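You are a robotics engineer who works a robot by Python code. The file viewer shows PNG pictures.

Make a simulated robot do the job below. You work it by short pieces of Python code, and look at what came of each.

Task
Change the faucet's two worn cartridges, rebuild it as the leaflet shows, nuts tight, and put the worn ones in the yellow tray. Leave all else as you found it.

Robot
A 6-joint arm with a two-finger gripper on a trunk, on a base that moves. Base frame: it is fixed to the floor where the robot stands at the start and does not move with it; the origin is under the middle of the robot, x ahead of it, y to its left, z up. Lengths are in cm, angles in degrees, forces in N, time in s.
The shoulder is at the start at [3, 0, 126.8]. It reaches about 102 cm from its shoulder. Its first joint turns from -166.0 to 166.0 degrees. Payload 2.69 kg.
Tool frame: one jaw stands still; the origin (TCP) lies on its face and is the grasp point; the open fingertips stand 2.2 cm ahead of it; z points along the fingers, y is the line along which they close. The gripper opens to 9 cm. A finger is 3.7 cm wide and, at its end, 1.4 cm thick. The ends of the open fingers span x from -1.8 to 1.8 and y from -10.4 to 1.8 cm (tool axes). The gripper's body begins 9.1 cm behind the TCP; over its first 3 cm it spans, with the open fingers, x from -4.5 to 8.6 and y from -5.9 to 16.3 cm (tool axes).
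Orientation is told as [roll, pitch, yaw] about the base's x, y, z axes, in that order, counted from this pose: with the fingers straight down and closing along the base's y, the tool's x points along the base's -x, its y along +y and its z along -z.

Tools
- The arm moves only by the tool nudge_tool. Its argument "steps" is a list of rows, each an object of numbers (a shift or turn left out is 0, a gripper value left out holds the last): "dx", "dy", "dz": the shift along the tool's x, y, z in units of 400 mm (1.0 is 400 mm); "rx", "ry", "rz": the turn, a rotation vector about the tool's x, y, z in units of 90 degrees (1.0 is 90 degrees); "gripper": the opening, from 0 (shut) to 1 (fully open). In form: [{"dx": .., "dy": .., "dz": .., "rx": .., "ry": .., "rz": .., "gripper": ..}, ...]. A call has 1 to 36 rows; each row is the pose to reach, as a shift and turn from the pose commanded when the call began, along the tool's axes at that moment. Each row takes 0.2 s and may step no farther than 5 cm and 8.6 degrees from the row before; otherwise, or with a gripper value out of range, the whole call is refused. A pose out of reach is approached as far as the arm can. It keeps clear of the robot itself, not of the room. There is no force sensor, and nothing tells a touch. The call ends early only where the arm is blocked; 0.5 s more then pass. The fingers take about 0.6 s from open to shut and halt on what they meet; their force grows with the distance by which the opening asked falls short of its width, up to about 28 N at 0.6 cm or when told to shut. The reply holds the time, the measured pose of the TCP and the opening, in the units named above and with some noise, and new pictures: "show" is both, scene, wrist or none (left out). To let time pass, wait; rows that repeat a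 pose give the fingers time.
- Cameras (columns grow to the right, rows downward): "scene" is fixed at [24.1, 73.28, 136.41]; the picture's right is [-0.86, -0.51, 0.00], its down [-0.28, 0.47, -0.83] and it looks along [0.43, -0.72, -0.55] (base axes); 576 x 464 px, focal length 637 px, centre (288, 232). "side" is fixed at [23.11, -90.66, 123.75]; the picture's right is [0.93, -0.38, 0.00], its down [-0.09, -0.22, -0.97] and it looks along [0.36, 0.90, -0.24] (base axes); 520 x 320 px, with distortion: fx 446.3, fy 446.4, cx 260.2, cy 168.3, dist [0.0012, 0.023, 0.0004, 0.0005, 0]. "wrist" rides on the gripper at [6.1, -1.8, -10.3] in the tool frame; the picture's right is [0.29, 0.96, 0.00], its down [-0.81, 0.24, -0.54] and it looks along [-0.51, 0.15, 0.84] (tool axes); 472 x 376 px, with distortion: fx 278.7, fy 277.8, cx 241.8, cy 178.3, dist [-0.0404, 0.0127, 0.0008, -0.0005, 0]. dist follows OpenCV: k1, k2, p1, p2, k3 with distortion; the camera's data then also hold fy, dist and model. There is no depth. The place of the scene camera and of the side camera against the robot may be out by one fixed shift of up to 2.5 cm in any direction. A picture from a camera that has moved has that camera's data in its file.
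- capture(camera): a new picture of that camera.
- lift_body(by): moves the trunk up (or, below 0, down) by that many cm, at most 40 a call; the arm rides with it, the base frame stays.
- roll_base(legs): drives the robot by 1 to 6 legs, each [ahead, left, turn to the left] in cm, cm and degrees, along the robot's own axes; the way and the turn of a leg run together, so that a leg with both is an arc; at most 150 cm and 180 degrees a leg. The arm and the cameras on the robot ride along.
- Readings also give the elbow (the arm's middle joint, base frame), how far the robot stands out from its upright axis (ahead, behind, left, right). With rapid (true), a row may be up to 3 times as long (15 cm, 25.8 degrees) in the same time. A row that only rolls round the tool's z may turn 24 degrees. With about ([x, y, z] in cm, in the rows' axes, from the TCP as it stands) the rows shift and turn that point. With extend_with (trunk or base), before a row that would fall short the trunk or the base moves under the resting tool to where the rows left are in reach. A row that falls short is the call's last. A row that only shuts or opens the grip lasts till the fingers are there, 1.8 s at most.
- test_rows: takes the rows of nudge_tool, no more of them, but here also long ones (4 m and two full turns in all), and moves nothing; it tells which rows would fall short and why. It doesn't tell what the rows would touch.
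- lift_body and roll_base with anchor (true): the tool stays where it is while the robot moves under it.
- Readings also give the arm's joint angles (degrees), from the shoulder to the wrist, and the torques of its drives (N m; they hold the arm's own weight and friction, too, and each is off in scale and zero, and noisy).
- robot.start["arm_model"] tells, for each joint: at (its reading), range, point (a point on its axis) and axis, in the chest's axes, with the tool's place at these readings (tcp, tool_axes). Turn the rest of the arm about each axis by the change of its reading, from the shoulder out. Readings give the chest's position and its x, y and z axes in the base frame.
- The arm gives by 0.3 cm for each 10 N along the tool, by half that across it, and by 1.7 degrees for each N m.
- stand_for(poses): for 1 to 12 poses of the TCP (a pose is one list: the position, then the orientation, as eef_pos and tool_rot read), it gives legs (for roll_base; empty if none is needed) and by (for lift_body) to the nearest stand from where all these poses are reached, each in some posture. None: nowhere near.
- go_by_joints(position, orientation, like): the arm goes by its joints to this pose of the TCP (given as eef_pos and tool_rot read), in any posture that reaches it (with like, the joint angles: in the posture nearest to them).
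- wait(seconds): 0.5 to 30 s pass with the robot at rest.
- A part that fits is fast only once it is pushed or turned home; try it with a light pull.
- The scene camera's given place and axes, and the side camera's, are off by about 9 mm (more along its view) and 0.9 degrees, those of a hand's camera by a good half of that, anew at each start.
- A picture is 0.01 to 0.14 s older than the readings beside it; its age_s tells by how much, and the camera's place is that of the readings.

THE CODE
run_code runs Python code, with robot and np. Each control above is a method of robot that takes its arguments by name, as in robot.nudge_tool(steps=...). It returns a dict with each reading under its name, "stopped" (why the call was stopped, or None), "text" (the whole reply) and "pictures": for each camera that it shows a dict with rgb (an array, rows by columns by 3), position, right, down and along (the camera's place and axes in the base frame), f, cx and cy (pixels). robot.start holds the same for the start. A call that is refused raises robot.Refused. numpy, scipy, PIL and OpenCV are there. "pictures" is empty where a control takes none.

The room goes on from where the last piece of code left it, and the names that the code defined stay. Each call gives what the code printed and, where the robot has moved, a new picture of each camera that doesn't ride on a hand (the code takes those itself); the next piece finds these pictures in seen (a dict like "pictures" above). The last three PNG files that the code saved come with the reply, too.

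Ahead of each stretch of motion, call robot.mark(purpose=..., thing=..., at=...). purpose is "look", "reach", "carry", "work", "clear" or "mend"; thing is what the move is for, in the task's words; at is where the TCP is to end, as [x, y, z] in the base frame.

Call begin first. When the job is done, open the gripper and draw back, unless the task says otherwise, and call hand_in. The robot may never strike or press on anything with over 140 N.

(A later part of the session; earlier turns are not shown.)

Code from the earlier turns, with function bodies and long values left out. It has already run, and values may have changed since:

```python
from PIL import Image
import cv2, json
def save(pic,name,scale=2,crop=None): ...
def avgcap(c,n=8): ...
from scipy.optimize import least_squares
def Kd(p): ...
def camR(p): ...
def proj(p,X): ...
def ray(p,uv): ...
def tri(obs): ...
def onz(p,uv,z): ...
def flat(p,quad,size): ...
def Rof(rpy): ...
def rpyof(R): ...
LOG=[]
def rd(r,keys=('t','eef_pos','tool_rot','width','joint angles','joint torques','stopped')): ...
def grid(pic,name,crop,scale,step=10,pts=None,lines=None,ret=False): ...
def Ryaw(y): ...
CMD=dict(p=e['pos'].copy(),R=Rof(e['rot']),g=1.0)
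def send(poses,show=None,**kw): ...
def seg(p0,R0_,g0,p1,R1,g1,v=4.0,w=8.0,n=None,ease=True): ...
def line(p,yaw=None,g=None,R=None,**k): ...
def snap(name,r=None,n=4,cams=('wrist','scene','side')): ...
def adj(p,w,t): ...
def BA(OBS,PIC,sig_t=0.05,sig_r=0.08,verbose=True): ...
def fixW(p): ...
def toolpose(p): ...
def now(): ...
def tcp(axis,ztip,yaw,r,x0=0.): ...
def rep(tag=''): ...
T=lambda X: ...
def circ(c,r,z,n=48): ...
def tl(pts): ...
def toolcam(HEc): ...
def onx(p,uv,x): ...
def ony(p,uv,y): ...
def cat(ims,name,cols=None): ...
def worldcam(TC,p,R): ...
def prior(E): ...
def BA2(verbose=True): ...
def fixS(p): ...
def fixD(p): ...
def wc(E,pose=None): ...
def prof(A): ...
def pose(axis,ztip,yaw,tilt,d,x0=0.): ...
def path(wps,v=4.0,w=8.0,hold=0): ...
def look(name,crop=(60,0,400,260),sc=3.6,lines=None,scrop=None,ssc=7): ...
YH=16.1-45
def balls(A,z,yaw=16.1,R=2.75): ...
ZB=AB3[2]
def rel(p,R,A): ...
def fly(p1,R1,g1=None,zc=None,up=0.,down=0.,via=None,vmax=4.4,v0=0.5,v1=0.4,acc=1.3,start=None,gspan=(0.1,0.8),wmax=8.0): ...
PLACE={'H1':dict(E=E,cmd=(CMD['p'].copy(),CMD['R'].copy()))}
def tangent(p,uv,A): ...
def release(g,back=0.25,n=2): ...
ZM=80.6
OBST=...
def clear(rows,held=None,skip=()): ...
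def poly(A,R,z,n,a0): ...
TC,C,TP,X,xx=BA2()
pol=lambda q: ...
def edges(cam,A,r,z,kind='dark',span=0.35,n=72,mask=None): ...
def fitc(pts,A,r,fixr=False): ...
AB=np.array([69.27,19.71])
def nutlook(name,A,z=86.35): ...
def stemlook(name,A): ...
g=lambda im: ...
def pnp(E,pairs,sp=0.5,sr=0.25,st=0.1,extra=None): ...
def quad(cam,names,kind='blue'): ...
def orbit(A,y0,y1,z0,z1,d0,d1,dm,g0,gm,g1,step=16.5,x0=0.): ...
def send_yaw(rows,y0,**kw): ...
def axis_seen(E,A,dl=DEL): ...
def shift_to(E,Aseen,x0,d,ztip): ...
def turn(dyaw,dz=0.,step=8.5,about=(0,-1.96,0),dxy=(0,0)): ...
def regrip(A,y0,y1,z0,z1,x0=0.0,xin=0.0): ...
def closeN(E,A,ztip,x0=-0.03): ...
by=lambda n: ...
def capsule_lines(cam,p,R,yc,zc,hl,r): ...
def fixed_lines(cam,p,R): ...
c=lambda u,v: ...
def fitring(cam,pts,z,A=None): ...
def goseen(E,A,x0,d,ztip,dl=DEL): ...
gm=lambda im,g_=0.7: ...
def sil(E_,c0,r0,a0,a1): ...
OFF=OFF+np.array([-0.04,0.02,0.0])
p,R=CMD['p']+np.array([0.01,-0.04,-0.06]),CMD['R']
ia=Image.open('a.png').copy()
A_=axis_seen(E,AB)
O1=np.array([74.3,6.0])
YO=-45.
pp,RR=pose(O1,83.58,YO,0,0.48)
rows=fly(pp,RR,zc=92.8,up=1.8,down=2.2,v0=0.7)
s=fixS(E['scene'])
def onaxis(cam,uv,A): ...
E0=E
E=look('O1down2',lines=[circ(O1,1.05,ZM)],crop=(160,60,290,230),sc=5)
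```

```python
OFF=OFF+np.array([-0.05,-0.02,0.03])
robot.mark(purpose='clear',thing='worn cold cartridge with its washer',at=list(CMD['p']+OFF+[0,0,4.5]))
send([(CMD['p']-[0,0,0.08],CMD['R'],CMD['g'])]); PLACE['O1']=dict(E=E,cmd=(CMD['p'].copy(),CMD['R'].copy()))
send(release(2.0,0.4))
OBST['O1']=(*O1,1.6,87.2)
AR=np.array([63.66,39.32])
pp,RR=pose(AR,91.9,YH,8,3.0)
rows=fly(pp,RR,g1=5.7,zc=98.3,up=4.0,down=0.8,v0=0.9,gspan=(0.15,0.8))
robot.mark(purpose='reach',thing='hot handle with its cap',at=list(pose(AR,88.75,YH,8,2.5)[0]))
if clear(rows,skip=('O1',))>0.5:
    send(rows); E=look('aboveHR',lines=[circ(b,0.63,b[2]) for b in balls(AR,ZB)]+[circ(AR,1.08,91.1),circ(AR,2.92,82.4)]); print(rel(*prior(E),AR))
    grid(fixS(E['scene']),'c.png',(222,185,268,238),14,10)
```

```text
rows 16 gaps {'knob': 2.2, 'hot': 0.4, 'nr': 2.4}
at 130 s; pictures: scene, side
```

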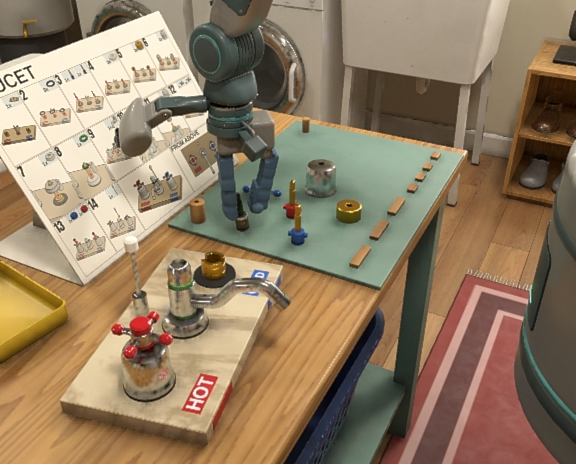

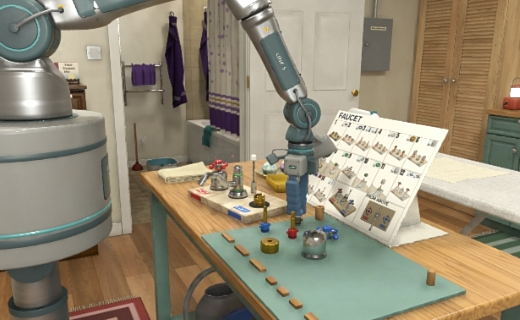

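```python
EO1=snap('O1free',n=8)
send(rows); E=look('aboveHR',lines=[circ(b,0.63,b[2]) for b in balls(AR,ZB)]+[circ(AR,1.08,91.1),circ(AR,2.92,82.4)]); print(rel(*prior(E),AR))
cat([grid(fixS(E['scene']),None,(222,185,268,238),14,10,ret=True),grid(gm(EO1['wrist']),None,(170,90,270,210),6,10,ret=True)],'c.png')
```

```text
aboveHR t 134.6 tool [65.05 41.84 93.94] [  7.88  -0.06 -29.08] cmd+off [64.96 41.68 94.08] [  8.    0.  -28.9] d [ 0.09  0.16 -0.14] w 5.65 tq [-0.44, -33.99, -0.39, -6.46, -0.04, -0.53, -0.26]
{'x0': np.float64(-0.01), 'd': np.float64(3.17), 'ztip': np.float64(91.76), 'rpy': array([  7.88,  -0.06, -29.08])}
at 135 s; pictures: scene, side, a.png, b.png, c.png
```

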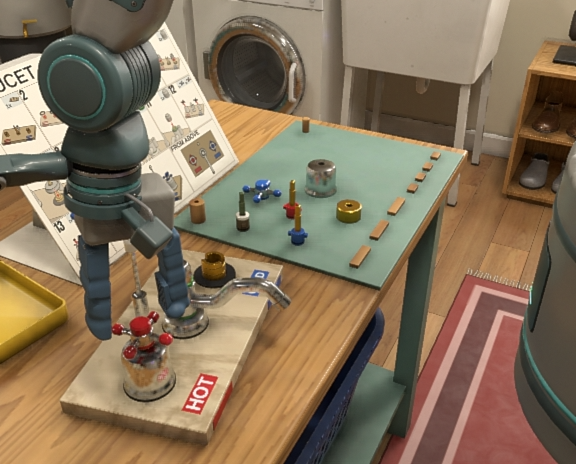

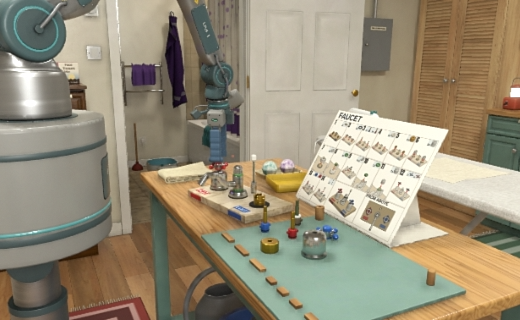

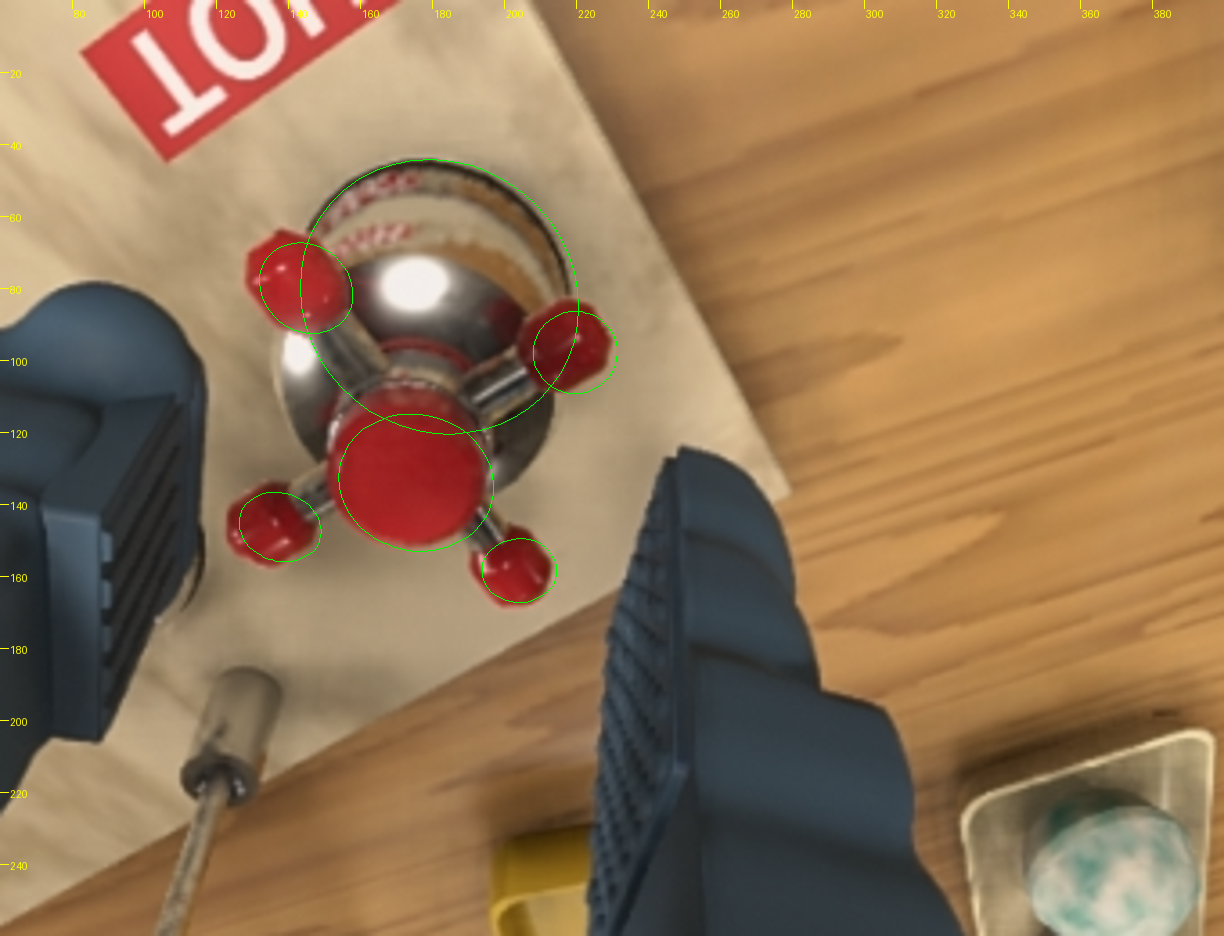

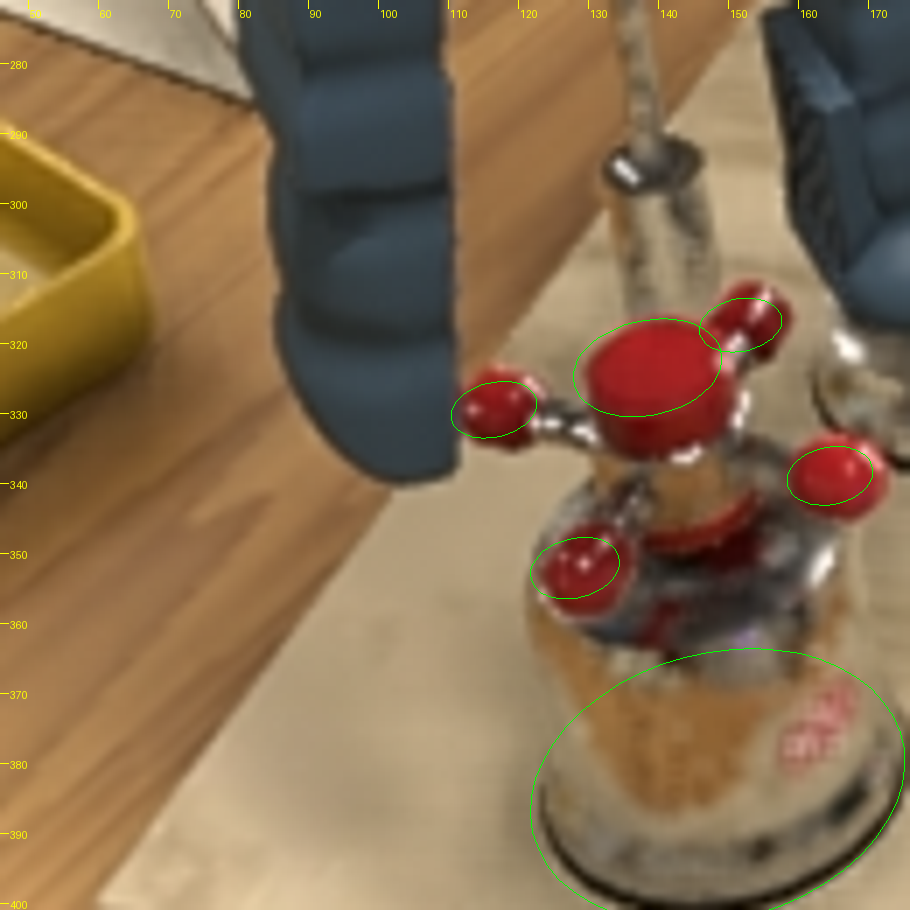

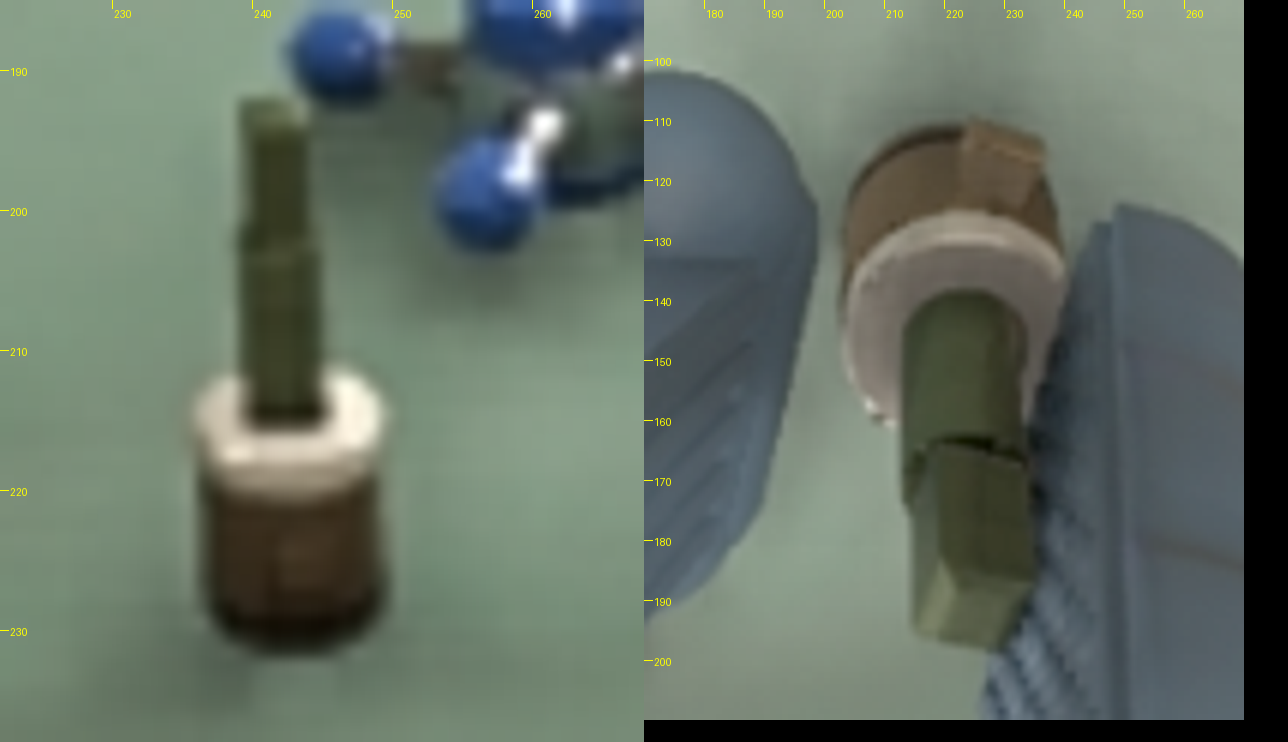

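```python
def ballfit(cam,X0,kind,rad=0.63):
    im=cv2.GaussianBlur(cam['rgb'].astype(np.float32),(0,0),0.6); t=im.sum(2)+30
    ch=(im[...,0]-im[...,1])/t if kind=='red' else (im[...,2]-im[...,1]*0.7-im[...,0]*0.3)/t; ch=ch.astype(np.float32)
    o=cam['position']; v=(X0-o); D_=np.linalg.norm(v); v=v/D_; ang=rad/D_
    for it in range(2):
        a=np.cross(v,[0.3,0.2,0.9]); a/=np.linalg.norm(a); b=np.cross(v,a); pts=[]
        for th in np.arange(48)*np.pi/24:
            rs=np.linspace(0.6,1.45,45)*ang; dirs=v+rs[:,None]*(np.cos(th)*a+np.sin(th)*b); uv=proj(cam,o+dirs*D_)
            val=cv2.remap(ch,(uv[:,0]-.5).astype(np.float32)[None],(uv[:,1]-.5).astype(np.float32)[None],cv2.INTER_CUBIC)[0]; g=-np.convolve(np.gradient(val),np.ones(5)/5,'same'); k=np.argmax(g)
            pts.append((rs[k]*np.cos(th),rs[k]*np.sin(th),g[k]))
        pts=np.array(pts); pts=pts[pts[:,2]>0.5*np.percentile(pts[:,2],75)]
        s=least_squares(lambda x:np.r_[(np.hypot(pts[:,0]-x[0],pts[:,1]-x[1])-x[2])/ang,(x[2]/ang-1)*1.0],[0,0,ang],loss='cauchy',f_scale=0.05)
        v=v+s.x[0]*a+s.x[1]*b; v/=np.linalg.norm(v)
    return o,v
def handle_seen(E,A,z,kind,yaw=16.1):
    w=wc(E); Q=[]
    for b in balls(A,z,yaw):
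        o,v=ballfit(w,b,kind); Q.append((o+v*(z-o[2])/v[2])[:2])
    Q=np.array(Q); c=Q.mean(0); pr=np.array([pol(q-c) for q in Q]); ya=np.mean((pr[:,1]-yaw-np.arange(4)*90+180)%360-180)+yaw
    print('handle',c,'R',pr[:,0],'yaw',round(ya,1)); return c,ya
for nm in ('preH','gripH'): c_,_=handle_seen(by(nm),AB,ZB,'blue'); print(nm,rel(*prior(by(nm)),c_))
c_,ya=handle_seen(E,AR,ZB,'red'); print(rel(*prior(E),c_))
```

```text
handle [69.34 19.7 ] R [2.8  2.76 2.74 2.82] yaw 16.2
preH {'x0': np.float64(0.01), 'd': np.float64(3.13), 'ztip': np.float64(88.64), 'rpy': array([  7.89,  -0.06, -28.99])}
handle [69.34 19.69] R [2.78 2.75 2.75 2.75] yaw 15.3
gripH {'x0': np.float64(-0.01), 'd': np.float64(2.49), 'ztip': np.float64(88.75), 'rpy': array([  7.84,   0.02, -29.02])}
handle [63.58 39.19] R [2.84 2.76 2.77 2.83] yaw 16.4
{'x0': np.float64(-0.0), 'd': np.float64(3.33), 'ztip': np.float64(91.76), 'rpy': array([  7.88,  -0.06, -29.08])}
at 135 s; pictures: none, as the robot has not moved
```

```python
dv=shift_to(E,c_,0.0,2.52,88.68); p1=CMD['p']+dv; R=CMD['R']; yv=Ryaw(YH)[:,1]
send(seg(CMD['p'],R,CMD['g'],p1+yv*0.45+[0,0,0.2],R,5.6/9,n=3)+[(p1+yv*0.1,R,5.2/9),(p1,R,4.8/9),(p1,R,3.2/9),(p1,R,3.2/9)])
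GHR=E=look('gripHR',lines=[circ(AR,2.92,82.4)]); c2,ya=handle_seen(E,c_,ZB,'red'); print(rel(*prior(E),c2)); ia=Image.open('a.png').copy()
robot.mark(purpose='work',thing='hot handle with its cap',at=list(CMD['p']+OFF+[0,0,2.5]))
send(seg(CMD['p'],R,CMD['g'],CMD['p']+[0,0,0.9],R,CMD['g'],n=4,ease=False))
E=look('pullHR',lines=[circ(AR,2.92,82.4)]); ia.save('c.png')
```

```text
gripHR t 136.9 tool [64.68 41.11 90.82] [  7.84  -0.16 -28.99] cmd+off [64.57 40.97 91.  ] [  8.    0.  -28.9] d [ 0.12  0.14 -0.17] w 4.32 tq [1.59, -32.64, -0.38, -6.0, -0.21, -0.71, -0.22]
handle [63.59 39.21] R [2.65 2.73 2.72 2.76] yaw 15.7
{'x0': np.float64(0.04), 'd': np.float64(2.5), 'ztip': np.float64(88.65), 'rpy': array([  7.84,  -0.16, -28.99])}
pullHR t 137.9 tool [64.68 41.01 91.66] [  8.05  -0.26 -29.06] cmd+off [64.57 40.97 91.9 ] [  8.    0.  -28.9] d [ 0.12  0.04 -0.23] w 4.32 tq [-1.31, -34.1, -0.04, -4.8, -0.05, -0.18, -0.12]
at 138 s; pictures: scene, side, a.png, b.png, c.png
```

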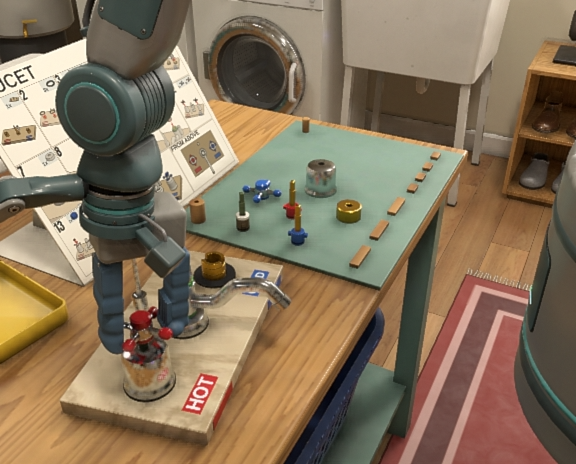

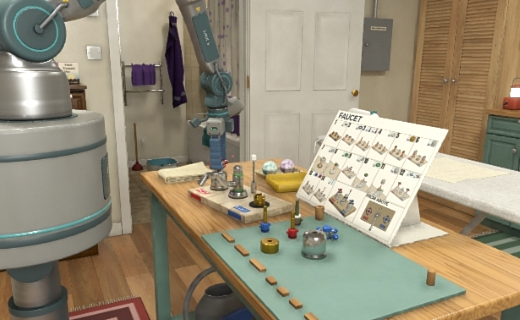

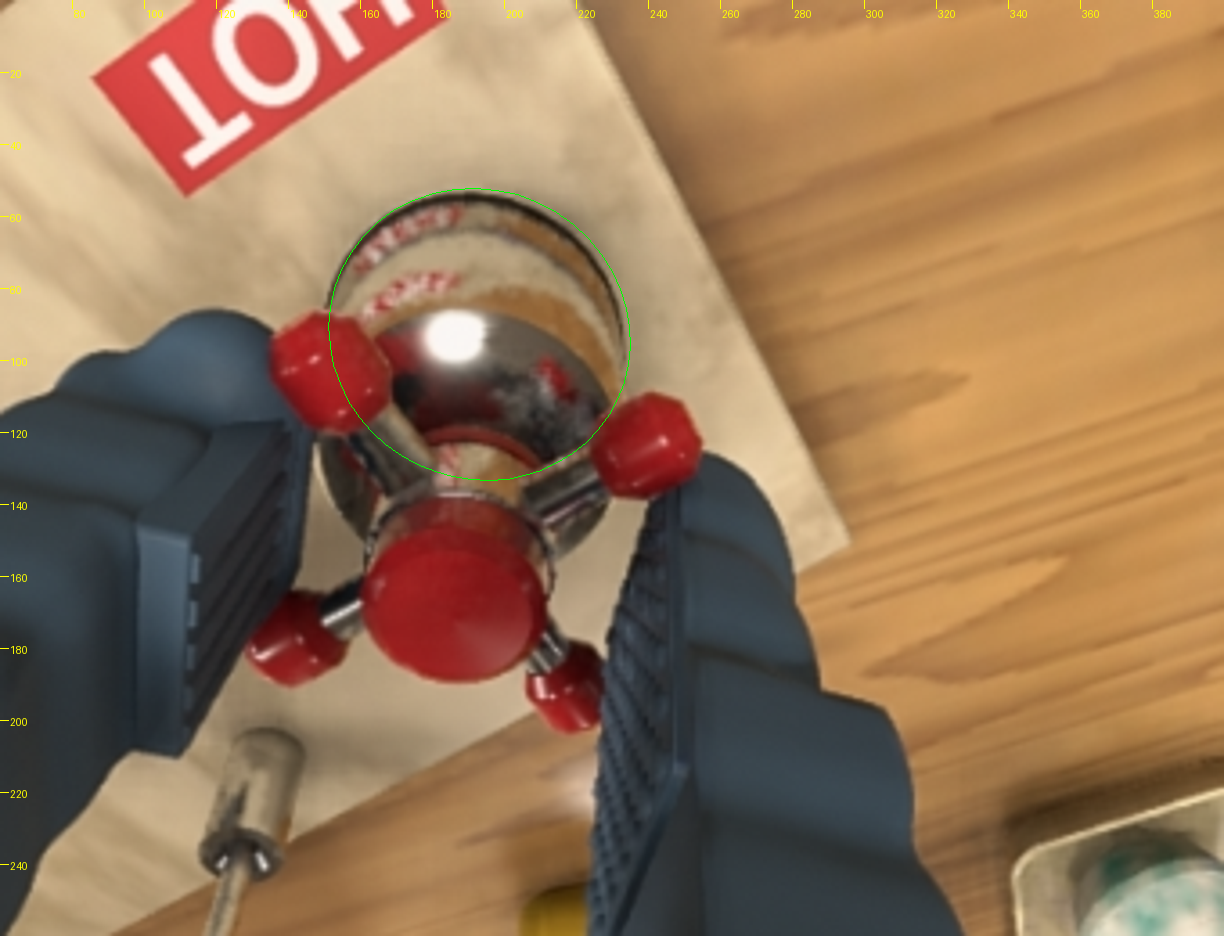

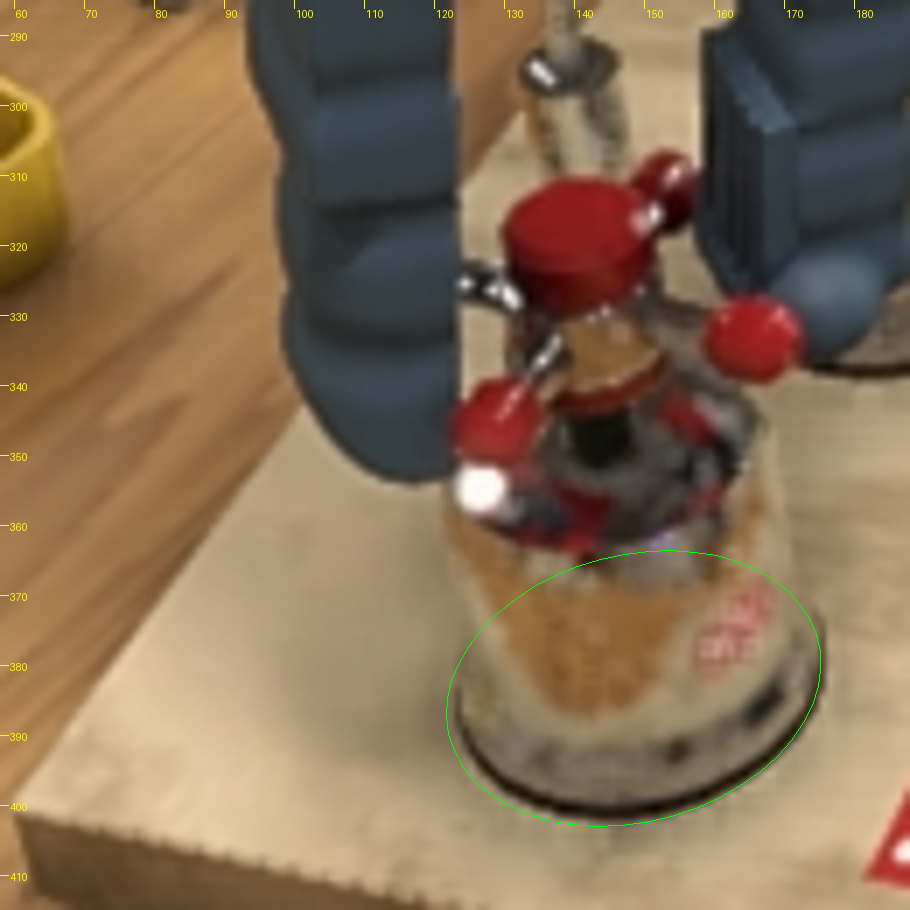

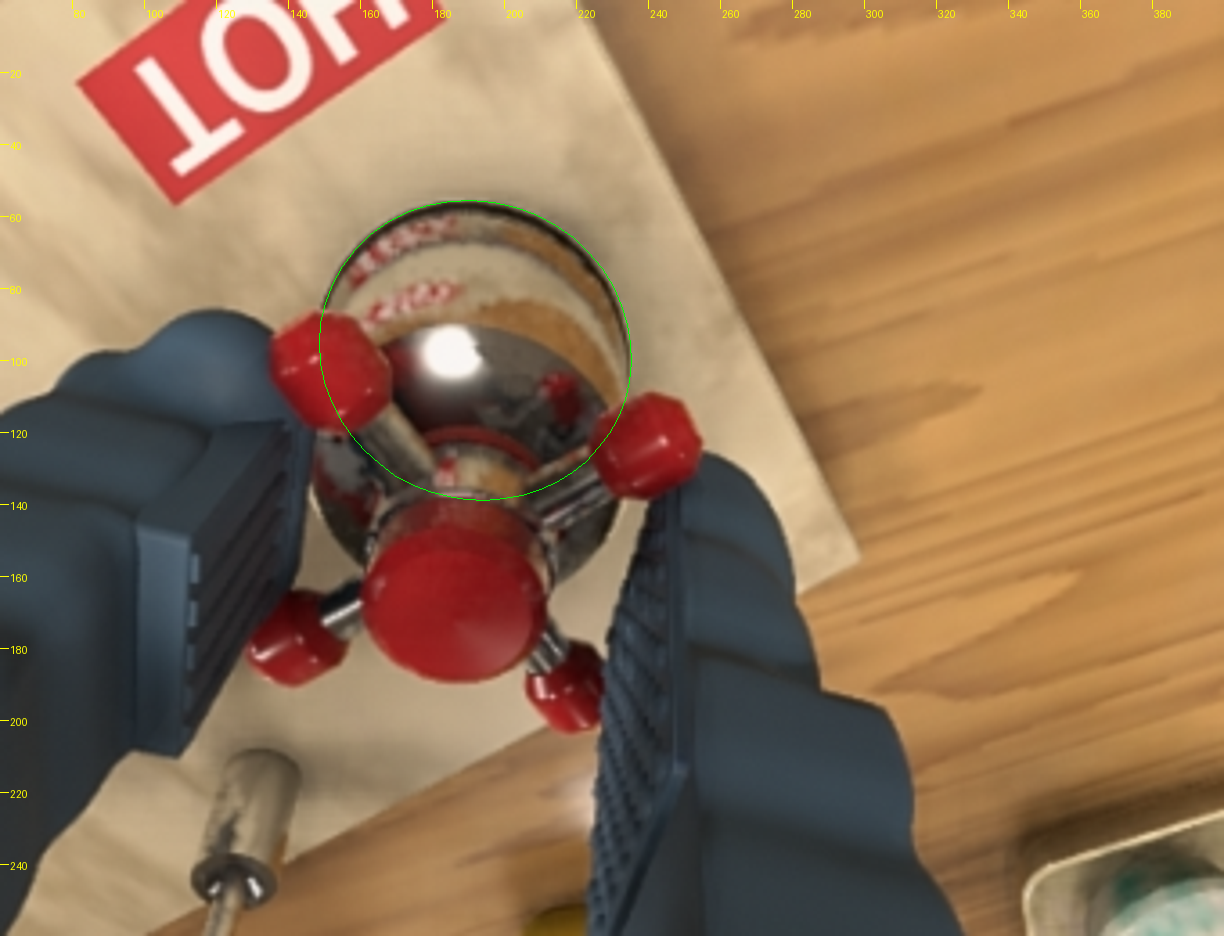

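```python
free=['in1','abovecap','preH','pullH','H1above','preB','pullB','B1down','aboveN','regrip1','regrip2','regrip3','regrip4','n1461','aboveW','preC','pullC','O1down','O1down2','O1free','aboveHR','gripHR','pullHR','N1down']
def fitoff():
    global OM
    Es=[e_ for e_ in LOG if e_['name'] in free or e_.get('free')]; Pm=np.array([e_['cmd'][0] for e_ in Es]); Dm=np.array([prior(e_)[0]-e_['cmd'][0] for e_ in Es])
    A=np.c_[np.ones(len(Pm)),(Pm-[69,20,88])/20]; lam=np.diag([0,0.3,0.05,0.5]); OM=np.linalg.solve(A.T@A+lam,A.T@Dm); print(OM,'rms',np.std(Dm-A@OM,0))
fitoff()
def setoff(p):
    global OFF
    p=np.array(p,float); p=np.r_[p,86.][:3]; OFF=np.r_[1,(p-[69,20,88])/20]@OM; return OFF
HOT_H=dict(cmd=GHR['cmd']); AR=np.array([63.6,39.2])
del OBST['hot']; OBST['bellR']=(*AR,2.6,88.0); OBST['stemR']=(*AR,0.5,90.0)
H2=np.array([78.,-15.]); setoff(H2)
pp,RR=pose(H2,80.9,YH,8,2.5)
rows=fly(pp,RR,zc=98.5,up=1.6,down=2.5,via=[(66,22,98.5)])
if clear(rows,((0,-2.4,2.4),3.4),skip=('stemR','bellR'))>0.8:
    robot.mark(purpose='carry',thing='hot handle with its cap',at=list(pp)); send(rows)
    E=look('H2down',lines=[circ(H2,1.22,80.75)],crop=(60,40,340,240),sc=4); print(rel(*prior(E),H2))
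```

```text
[[-0.12  0.12 -0.01]
 [-0.07  0.04 -0.09]
 [ 0.    0.07 -0.1 ]
 [-0.01  0.05  0.04]] rms [0.09 0.07 0.1 ]
rows 22 gaps {'col': 2.7, 'B1': 2.8}
H2down t 142.7 tool [ 79.05 -13.04  83.22] [  7.53  -0.09 -29.06] cmd+off [ 79.06 -13.08  83.08] [  8.    0.  -28.9] d [-0.01  0.04  0.14] w 4.32 tq [-0.47, -37.48, -0.49, -8.25, 0.03, -0.52, -0.3]
{'x0': np.float64(-0.03), 'd': np.float64(2.51), 'ztip': np.float64(81.04), 'rpy': array([  7.53,  -0.09, -29.06])}
at 143 s; pictures: scene, side, a.png, b.png
```

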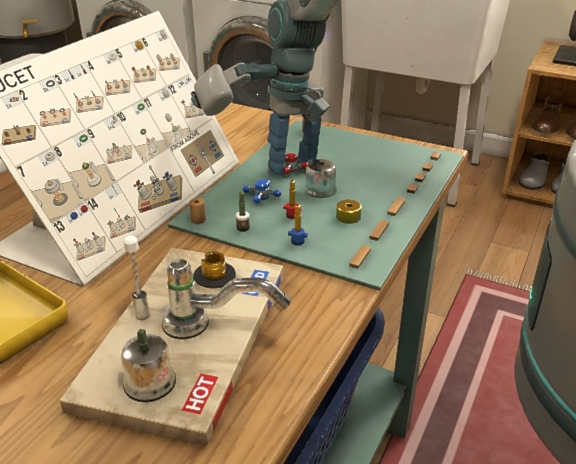

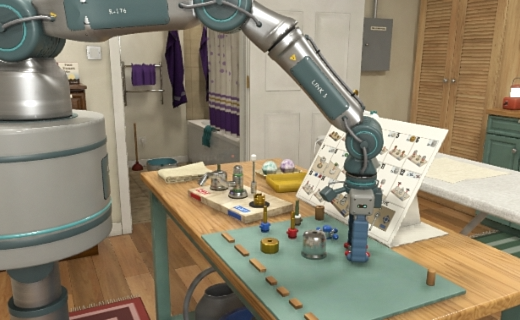

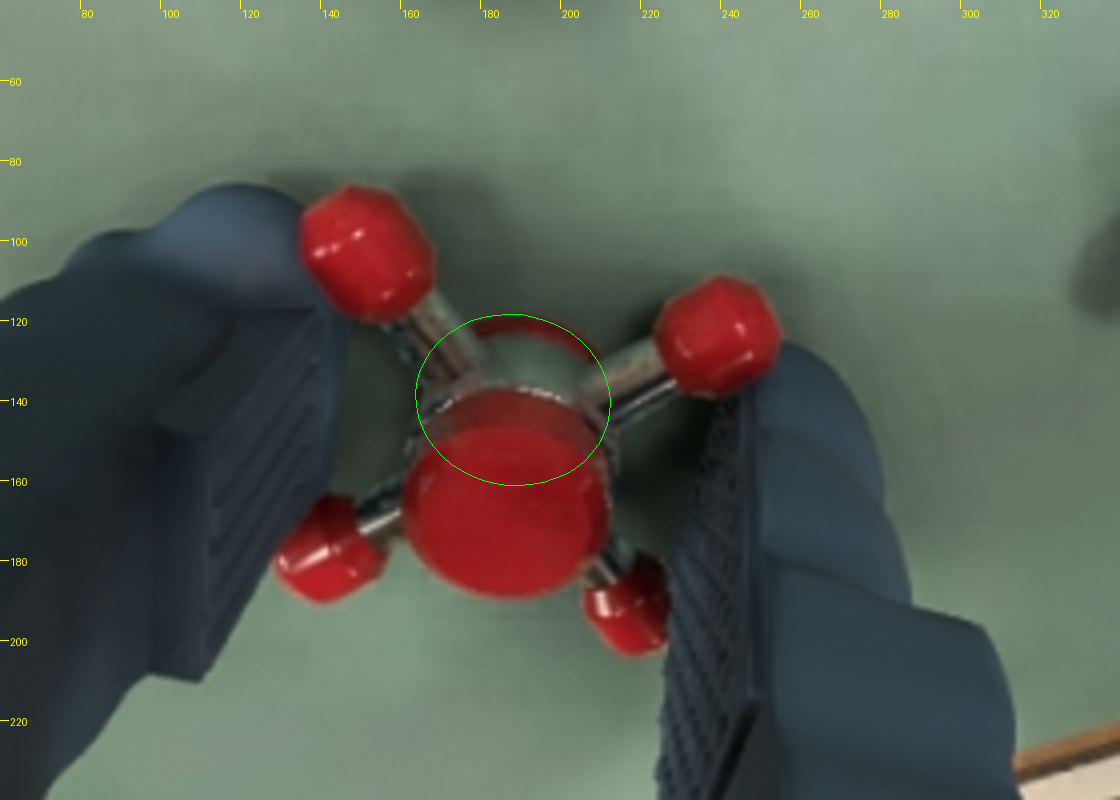

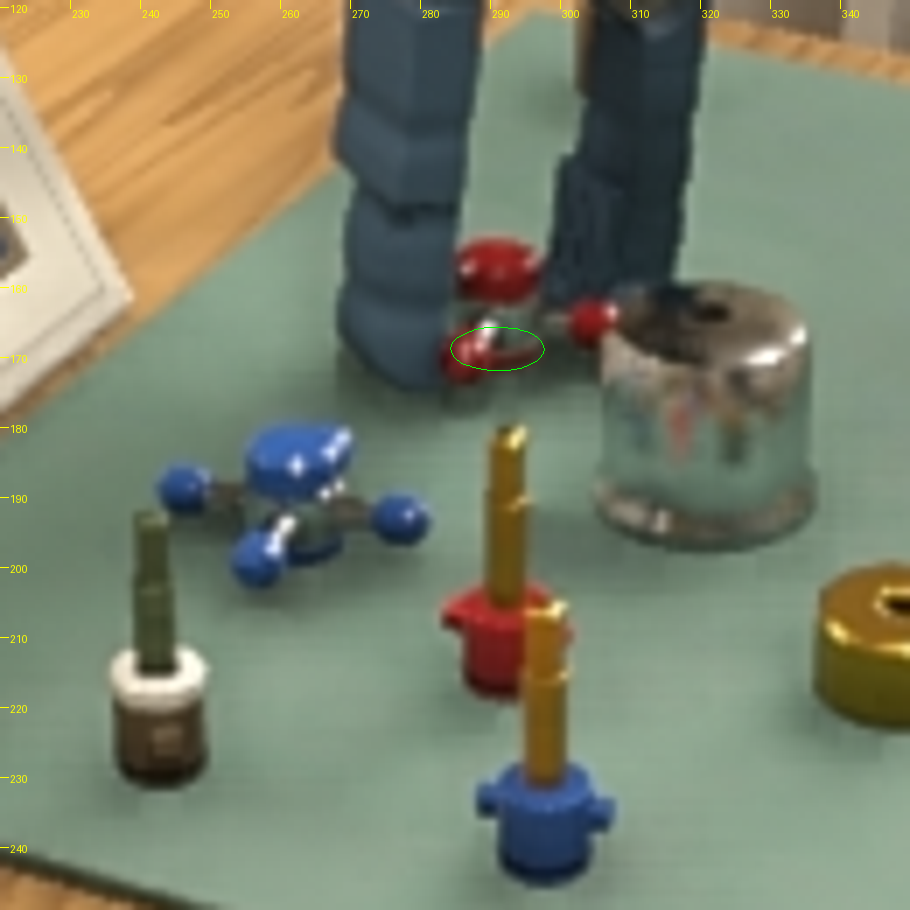

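```python
PLACE['H2']=dict(E=E,cmd=(CMD['p'].copy(),CMD['R'].copy()))
def release(g,back=0.3,up=0.15):
    p,R=CMD['p'],CMD['R']; y=R[:,1].copy(); y[2]=0; y/=np.linalg.norm(y)
    return [(p,R,g/9.),(p+y*back+[0,0,up],R,g/9.)]
robot.mark(purpose='clear',thing='hot handle with its cap',at=list(CMD['p']+OFF+[0,0,3]))
send(release(5.4)); OBST['H2']=(*H2,3.4,83.4)
setoff(AR); pB,RB=pose(AR,84.85,YH,1.0,3.0)
rows=fly(pB,RB,g1=5.9,zc=98.3,up=2.5,down=5.5,via=[(66,22,98.3)],v0=0.8)
robot.mark(purpose='reach',thing='hot bell',at=list(pose(AR,84.85,YH,1.0,2.55)[0]))
if clear(rows,skip=('stemR','bellR','H2'))>0.8:
    send(rows); E=look('preBR',lines=[circ(AR,2.92,82.4),circ(AR,2.5,87.0),circ(AR,0.4,90.0)]); E['free']=1
    print(rel(*prior(E),axis_seen(E,AR)), 'cold was',rel(*prior(by('preB')),axis_seen(by('preB'),AB)),rel(*prior(by('gripB')),axis_seen(by('gripB'),AB)))
```

```text
rows 23 gaps {'H1': 2.9}
preBR t 148.9 tool [64.93 41.92 87.08] [  0.93  -0.2  -28.65] cmd+off [65.03 41.79 87.05] [  1.    0.  -28.9] d [-0.1   0.13  0.03] w 5.79 tq [-0.89, -35.36, -0.88, -6.21, -0.16, -0.49, -0.24]
{'x0': np.float64(-0.16), 'd': np.float64(2.95), 'ztip': np.float64(84.88), 'rpy': array([  0.93,  -0.2 , -28.65])} cold was {'x0': np.float64(-0.13), 'd': np.float64(2.98), 'ztip': np.float64(84.85), 'rpy': array([  0.84,   0.04, -28.82])} {'x0': np.float64(-0.16), 'd': np.float64(2.57), 'ztip': np.float64(84.92), 'rpy': array([  0.93,  -0.04, -28.69])}
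at 149 s; pictures: scene, side, a.png, b.png
```

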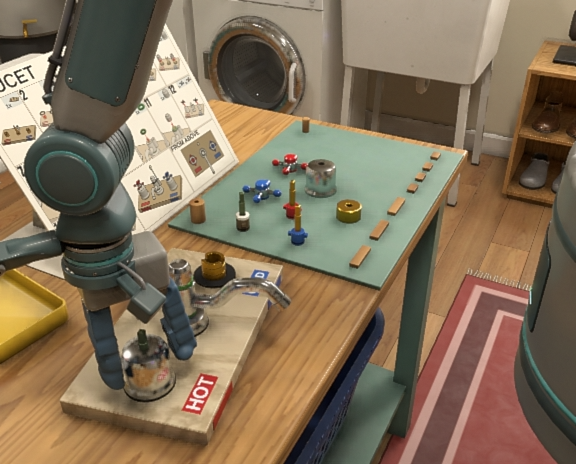

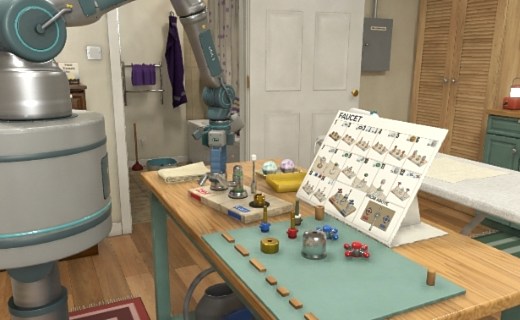

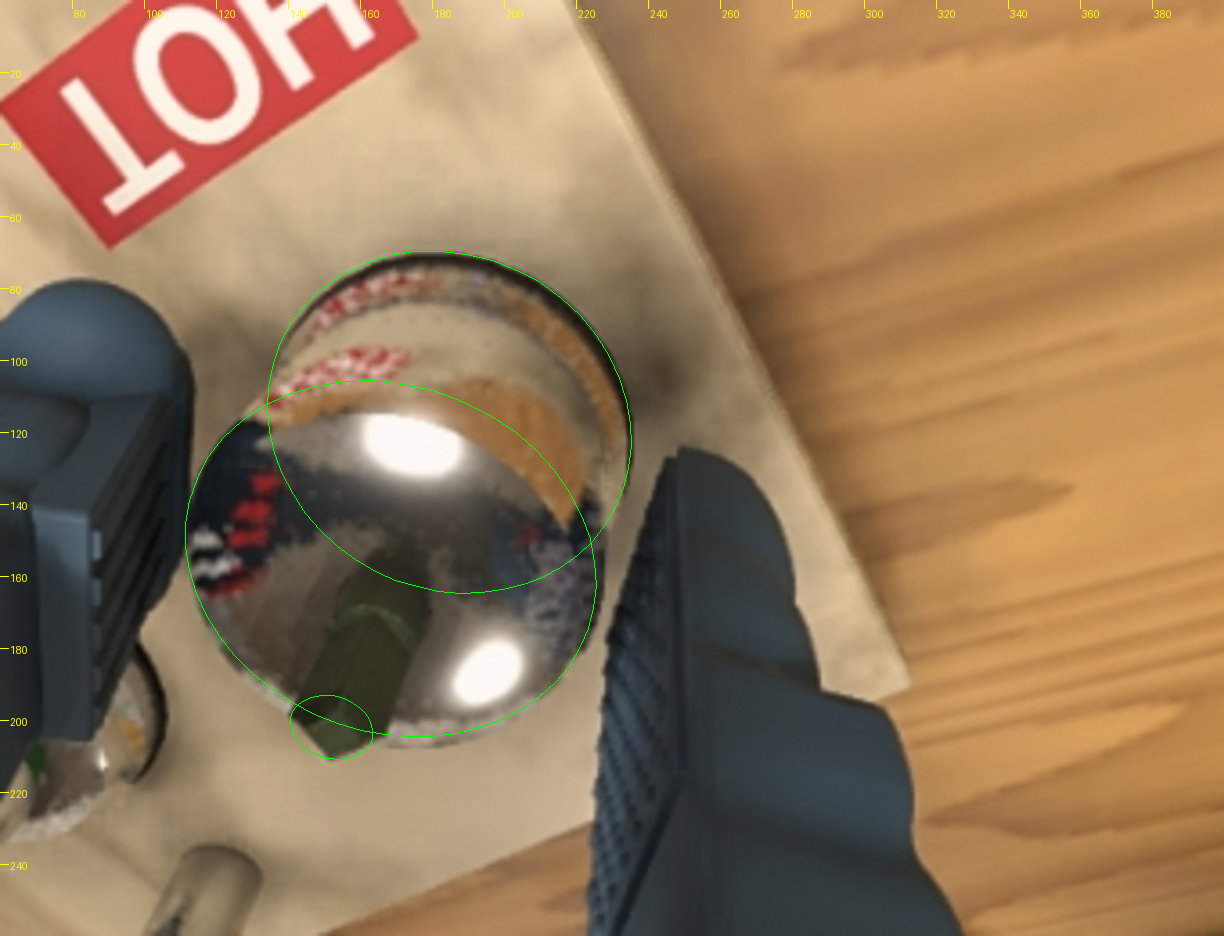

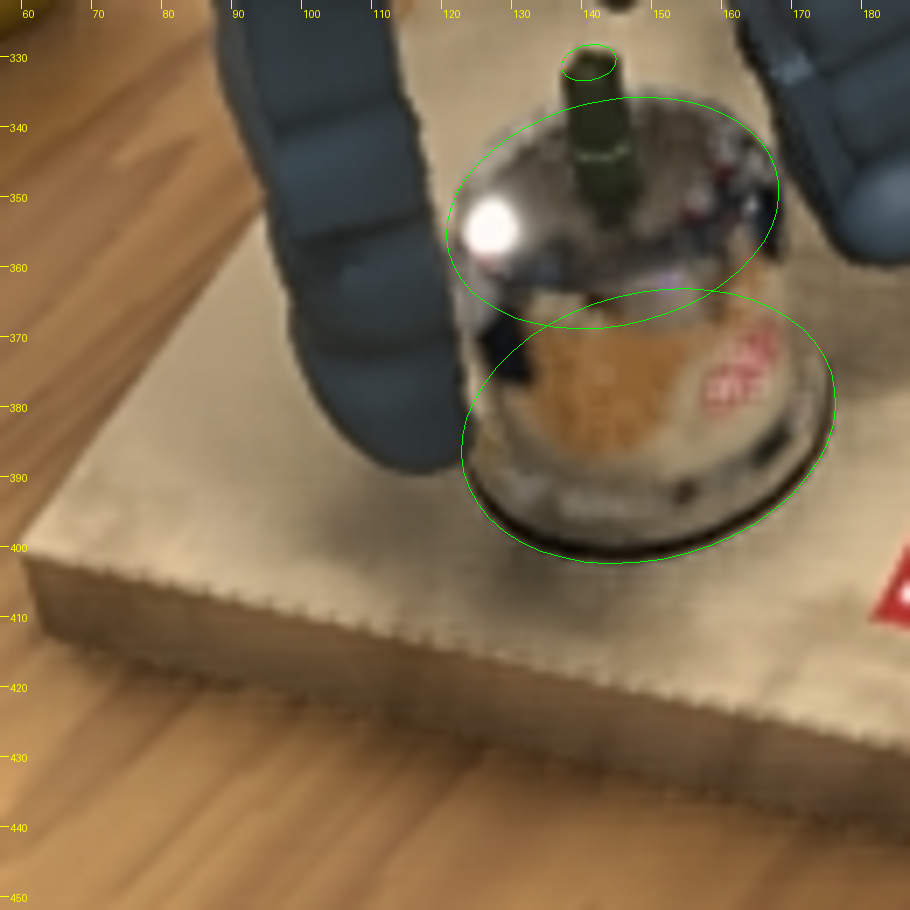

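```python
import inspect
E=look('preBR2',lines=[circ(AR,2.92,82.4)] if False else None)
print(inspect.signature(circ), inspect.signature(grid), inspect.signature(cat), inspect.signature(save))
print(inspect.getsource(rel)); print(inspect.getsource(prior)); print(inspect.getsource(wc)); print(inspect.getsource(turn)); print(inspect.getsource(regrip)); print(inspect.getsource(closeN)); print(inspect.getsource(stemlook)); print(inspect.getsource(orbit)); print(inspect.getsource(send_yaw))
print(rel(*prior(E),axis_seen(E,AR)))
print([e['name'] for e in LOG])
```

```text
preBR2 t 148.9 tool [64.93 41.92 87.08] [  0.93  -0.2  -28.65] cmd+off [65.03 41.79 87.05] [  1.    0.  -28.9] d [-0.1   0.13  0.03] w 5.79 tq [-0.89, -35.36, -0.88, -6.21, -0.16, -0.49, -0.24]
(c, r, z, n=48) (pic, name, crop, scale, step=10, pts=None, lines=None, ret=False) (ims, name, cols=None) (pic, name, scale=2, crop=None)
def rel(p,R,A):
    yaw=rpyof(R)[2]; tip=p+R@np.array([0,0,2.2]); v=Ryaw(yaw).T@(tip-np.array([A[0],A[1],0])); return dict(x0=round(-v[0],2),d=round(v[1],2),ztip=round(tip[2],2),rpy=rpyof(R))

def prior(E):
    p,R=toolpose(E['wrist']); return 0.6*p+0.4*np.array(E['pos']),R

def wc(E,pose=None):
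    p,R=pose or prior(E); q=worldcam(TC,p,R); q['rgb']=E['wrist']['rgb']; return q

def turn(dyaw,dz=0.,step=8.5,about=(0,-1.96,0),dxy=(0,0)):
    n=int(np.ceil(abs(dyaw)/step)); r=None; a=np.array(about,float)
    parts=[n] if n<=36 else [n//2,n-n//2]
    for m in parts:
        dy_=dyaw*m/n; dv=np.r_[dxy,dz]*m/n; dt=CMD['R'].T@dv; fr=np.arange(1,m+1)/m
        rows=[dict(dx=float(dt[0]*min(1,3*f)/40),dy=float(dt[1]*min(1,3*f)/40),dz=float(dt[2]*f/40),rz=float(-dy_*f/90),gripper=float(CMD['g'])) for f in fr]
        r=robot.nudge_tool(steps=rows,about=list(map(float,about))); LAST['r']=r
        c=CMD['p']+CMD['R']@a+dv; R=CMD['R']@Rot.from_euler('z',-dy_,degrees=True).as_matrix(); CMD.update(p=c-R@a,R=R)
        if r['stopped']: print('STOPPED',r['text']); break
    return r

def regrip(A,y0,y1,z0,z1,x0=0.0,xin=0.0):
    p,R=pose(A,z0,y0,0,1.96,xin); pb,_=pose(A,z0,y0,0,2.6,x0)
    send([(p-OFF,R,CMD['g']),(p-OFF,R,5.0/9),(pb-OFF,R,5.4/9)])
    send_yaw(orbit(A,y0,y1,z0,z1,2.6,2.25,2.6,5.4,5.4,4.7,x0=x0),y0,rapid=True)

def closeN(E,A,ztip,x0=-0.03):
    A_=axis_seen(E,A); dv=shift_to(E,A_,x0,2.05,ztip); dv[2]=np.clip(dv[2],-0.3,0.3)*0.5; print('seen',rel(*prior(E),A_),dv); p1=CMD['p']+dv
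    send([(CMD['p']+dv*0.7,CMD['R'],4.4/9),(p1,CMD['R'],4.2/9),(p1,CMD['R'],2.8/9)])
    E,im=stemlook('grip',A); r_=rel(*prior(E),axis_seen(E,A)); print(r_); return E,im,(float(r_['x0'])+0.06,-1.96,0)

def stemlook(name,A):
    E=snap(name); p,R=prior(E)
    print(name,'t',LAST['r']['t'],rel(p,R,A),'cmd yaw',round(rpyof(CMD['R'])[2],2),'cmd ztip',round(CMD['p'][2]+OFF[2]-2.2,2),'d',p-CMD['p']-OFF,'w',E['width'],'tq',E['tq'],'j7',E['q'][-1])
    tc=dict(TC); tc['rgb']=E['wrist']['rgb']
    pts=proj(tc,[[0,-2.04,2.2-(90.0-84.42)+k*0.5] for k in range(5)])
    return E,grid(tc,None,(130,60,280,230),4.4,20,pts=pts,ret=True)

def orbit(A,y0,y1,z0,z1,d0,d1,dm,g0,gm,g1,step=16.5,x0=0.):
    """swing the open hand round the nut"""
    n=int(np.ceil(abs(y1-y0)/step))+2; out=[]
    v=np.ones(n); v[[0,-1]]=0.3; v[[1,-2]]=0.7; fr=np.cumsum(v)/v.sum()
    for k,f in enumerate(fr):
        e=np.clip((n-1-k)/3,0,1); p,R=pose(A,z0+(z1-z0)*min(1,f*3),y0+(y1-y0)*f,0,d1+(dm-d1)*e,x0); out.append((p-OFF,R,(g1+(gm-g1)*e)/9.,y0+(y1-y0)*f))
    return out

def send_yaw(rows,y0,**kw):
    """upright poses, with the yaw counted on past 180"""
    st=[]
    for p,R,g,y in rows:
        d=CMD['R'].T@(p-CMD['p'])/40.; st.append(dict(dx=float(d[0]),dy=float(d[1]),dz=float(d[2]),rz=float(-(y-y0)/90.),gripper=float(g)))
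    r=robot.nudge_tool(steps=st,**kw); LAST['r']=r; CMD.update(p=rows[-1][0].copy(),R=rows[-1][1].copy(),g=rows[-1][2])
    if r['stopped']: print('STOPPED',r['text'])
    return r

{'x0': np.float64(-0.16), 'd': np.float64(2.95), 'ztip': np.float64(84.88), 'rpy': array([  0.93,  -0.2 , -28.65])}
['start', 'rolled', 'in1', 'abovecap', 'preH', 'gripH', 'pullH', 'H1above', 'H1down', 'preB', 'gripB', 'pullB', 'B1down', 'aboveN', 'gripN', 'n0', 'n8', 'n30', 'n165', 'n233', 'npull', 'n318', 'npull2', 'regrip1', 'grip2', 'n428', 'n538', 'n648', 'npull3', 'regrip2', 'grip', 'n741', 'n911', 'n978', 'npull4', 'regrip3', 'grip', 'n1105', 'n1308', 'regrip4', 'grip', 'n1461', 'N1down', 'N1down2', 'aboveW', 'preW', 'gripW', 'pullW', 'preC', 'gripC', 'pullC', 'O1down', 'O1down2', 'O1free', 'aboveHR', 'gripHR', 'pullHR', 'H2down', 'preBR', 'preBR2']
at 149 s; pictures: a.png, b.png
```

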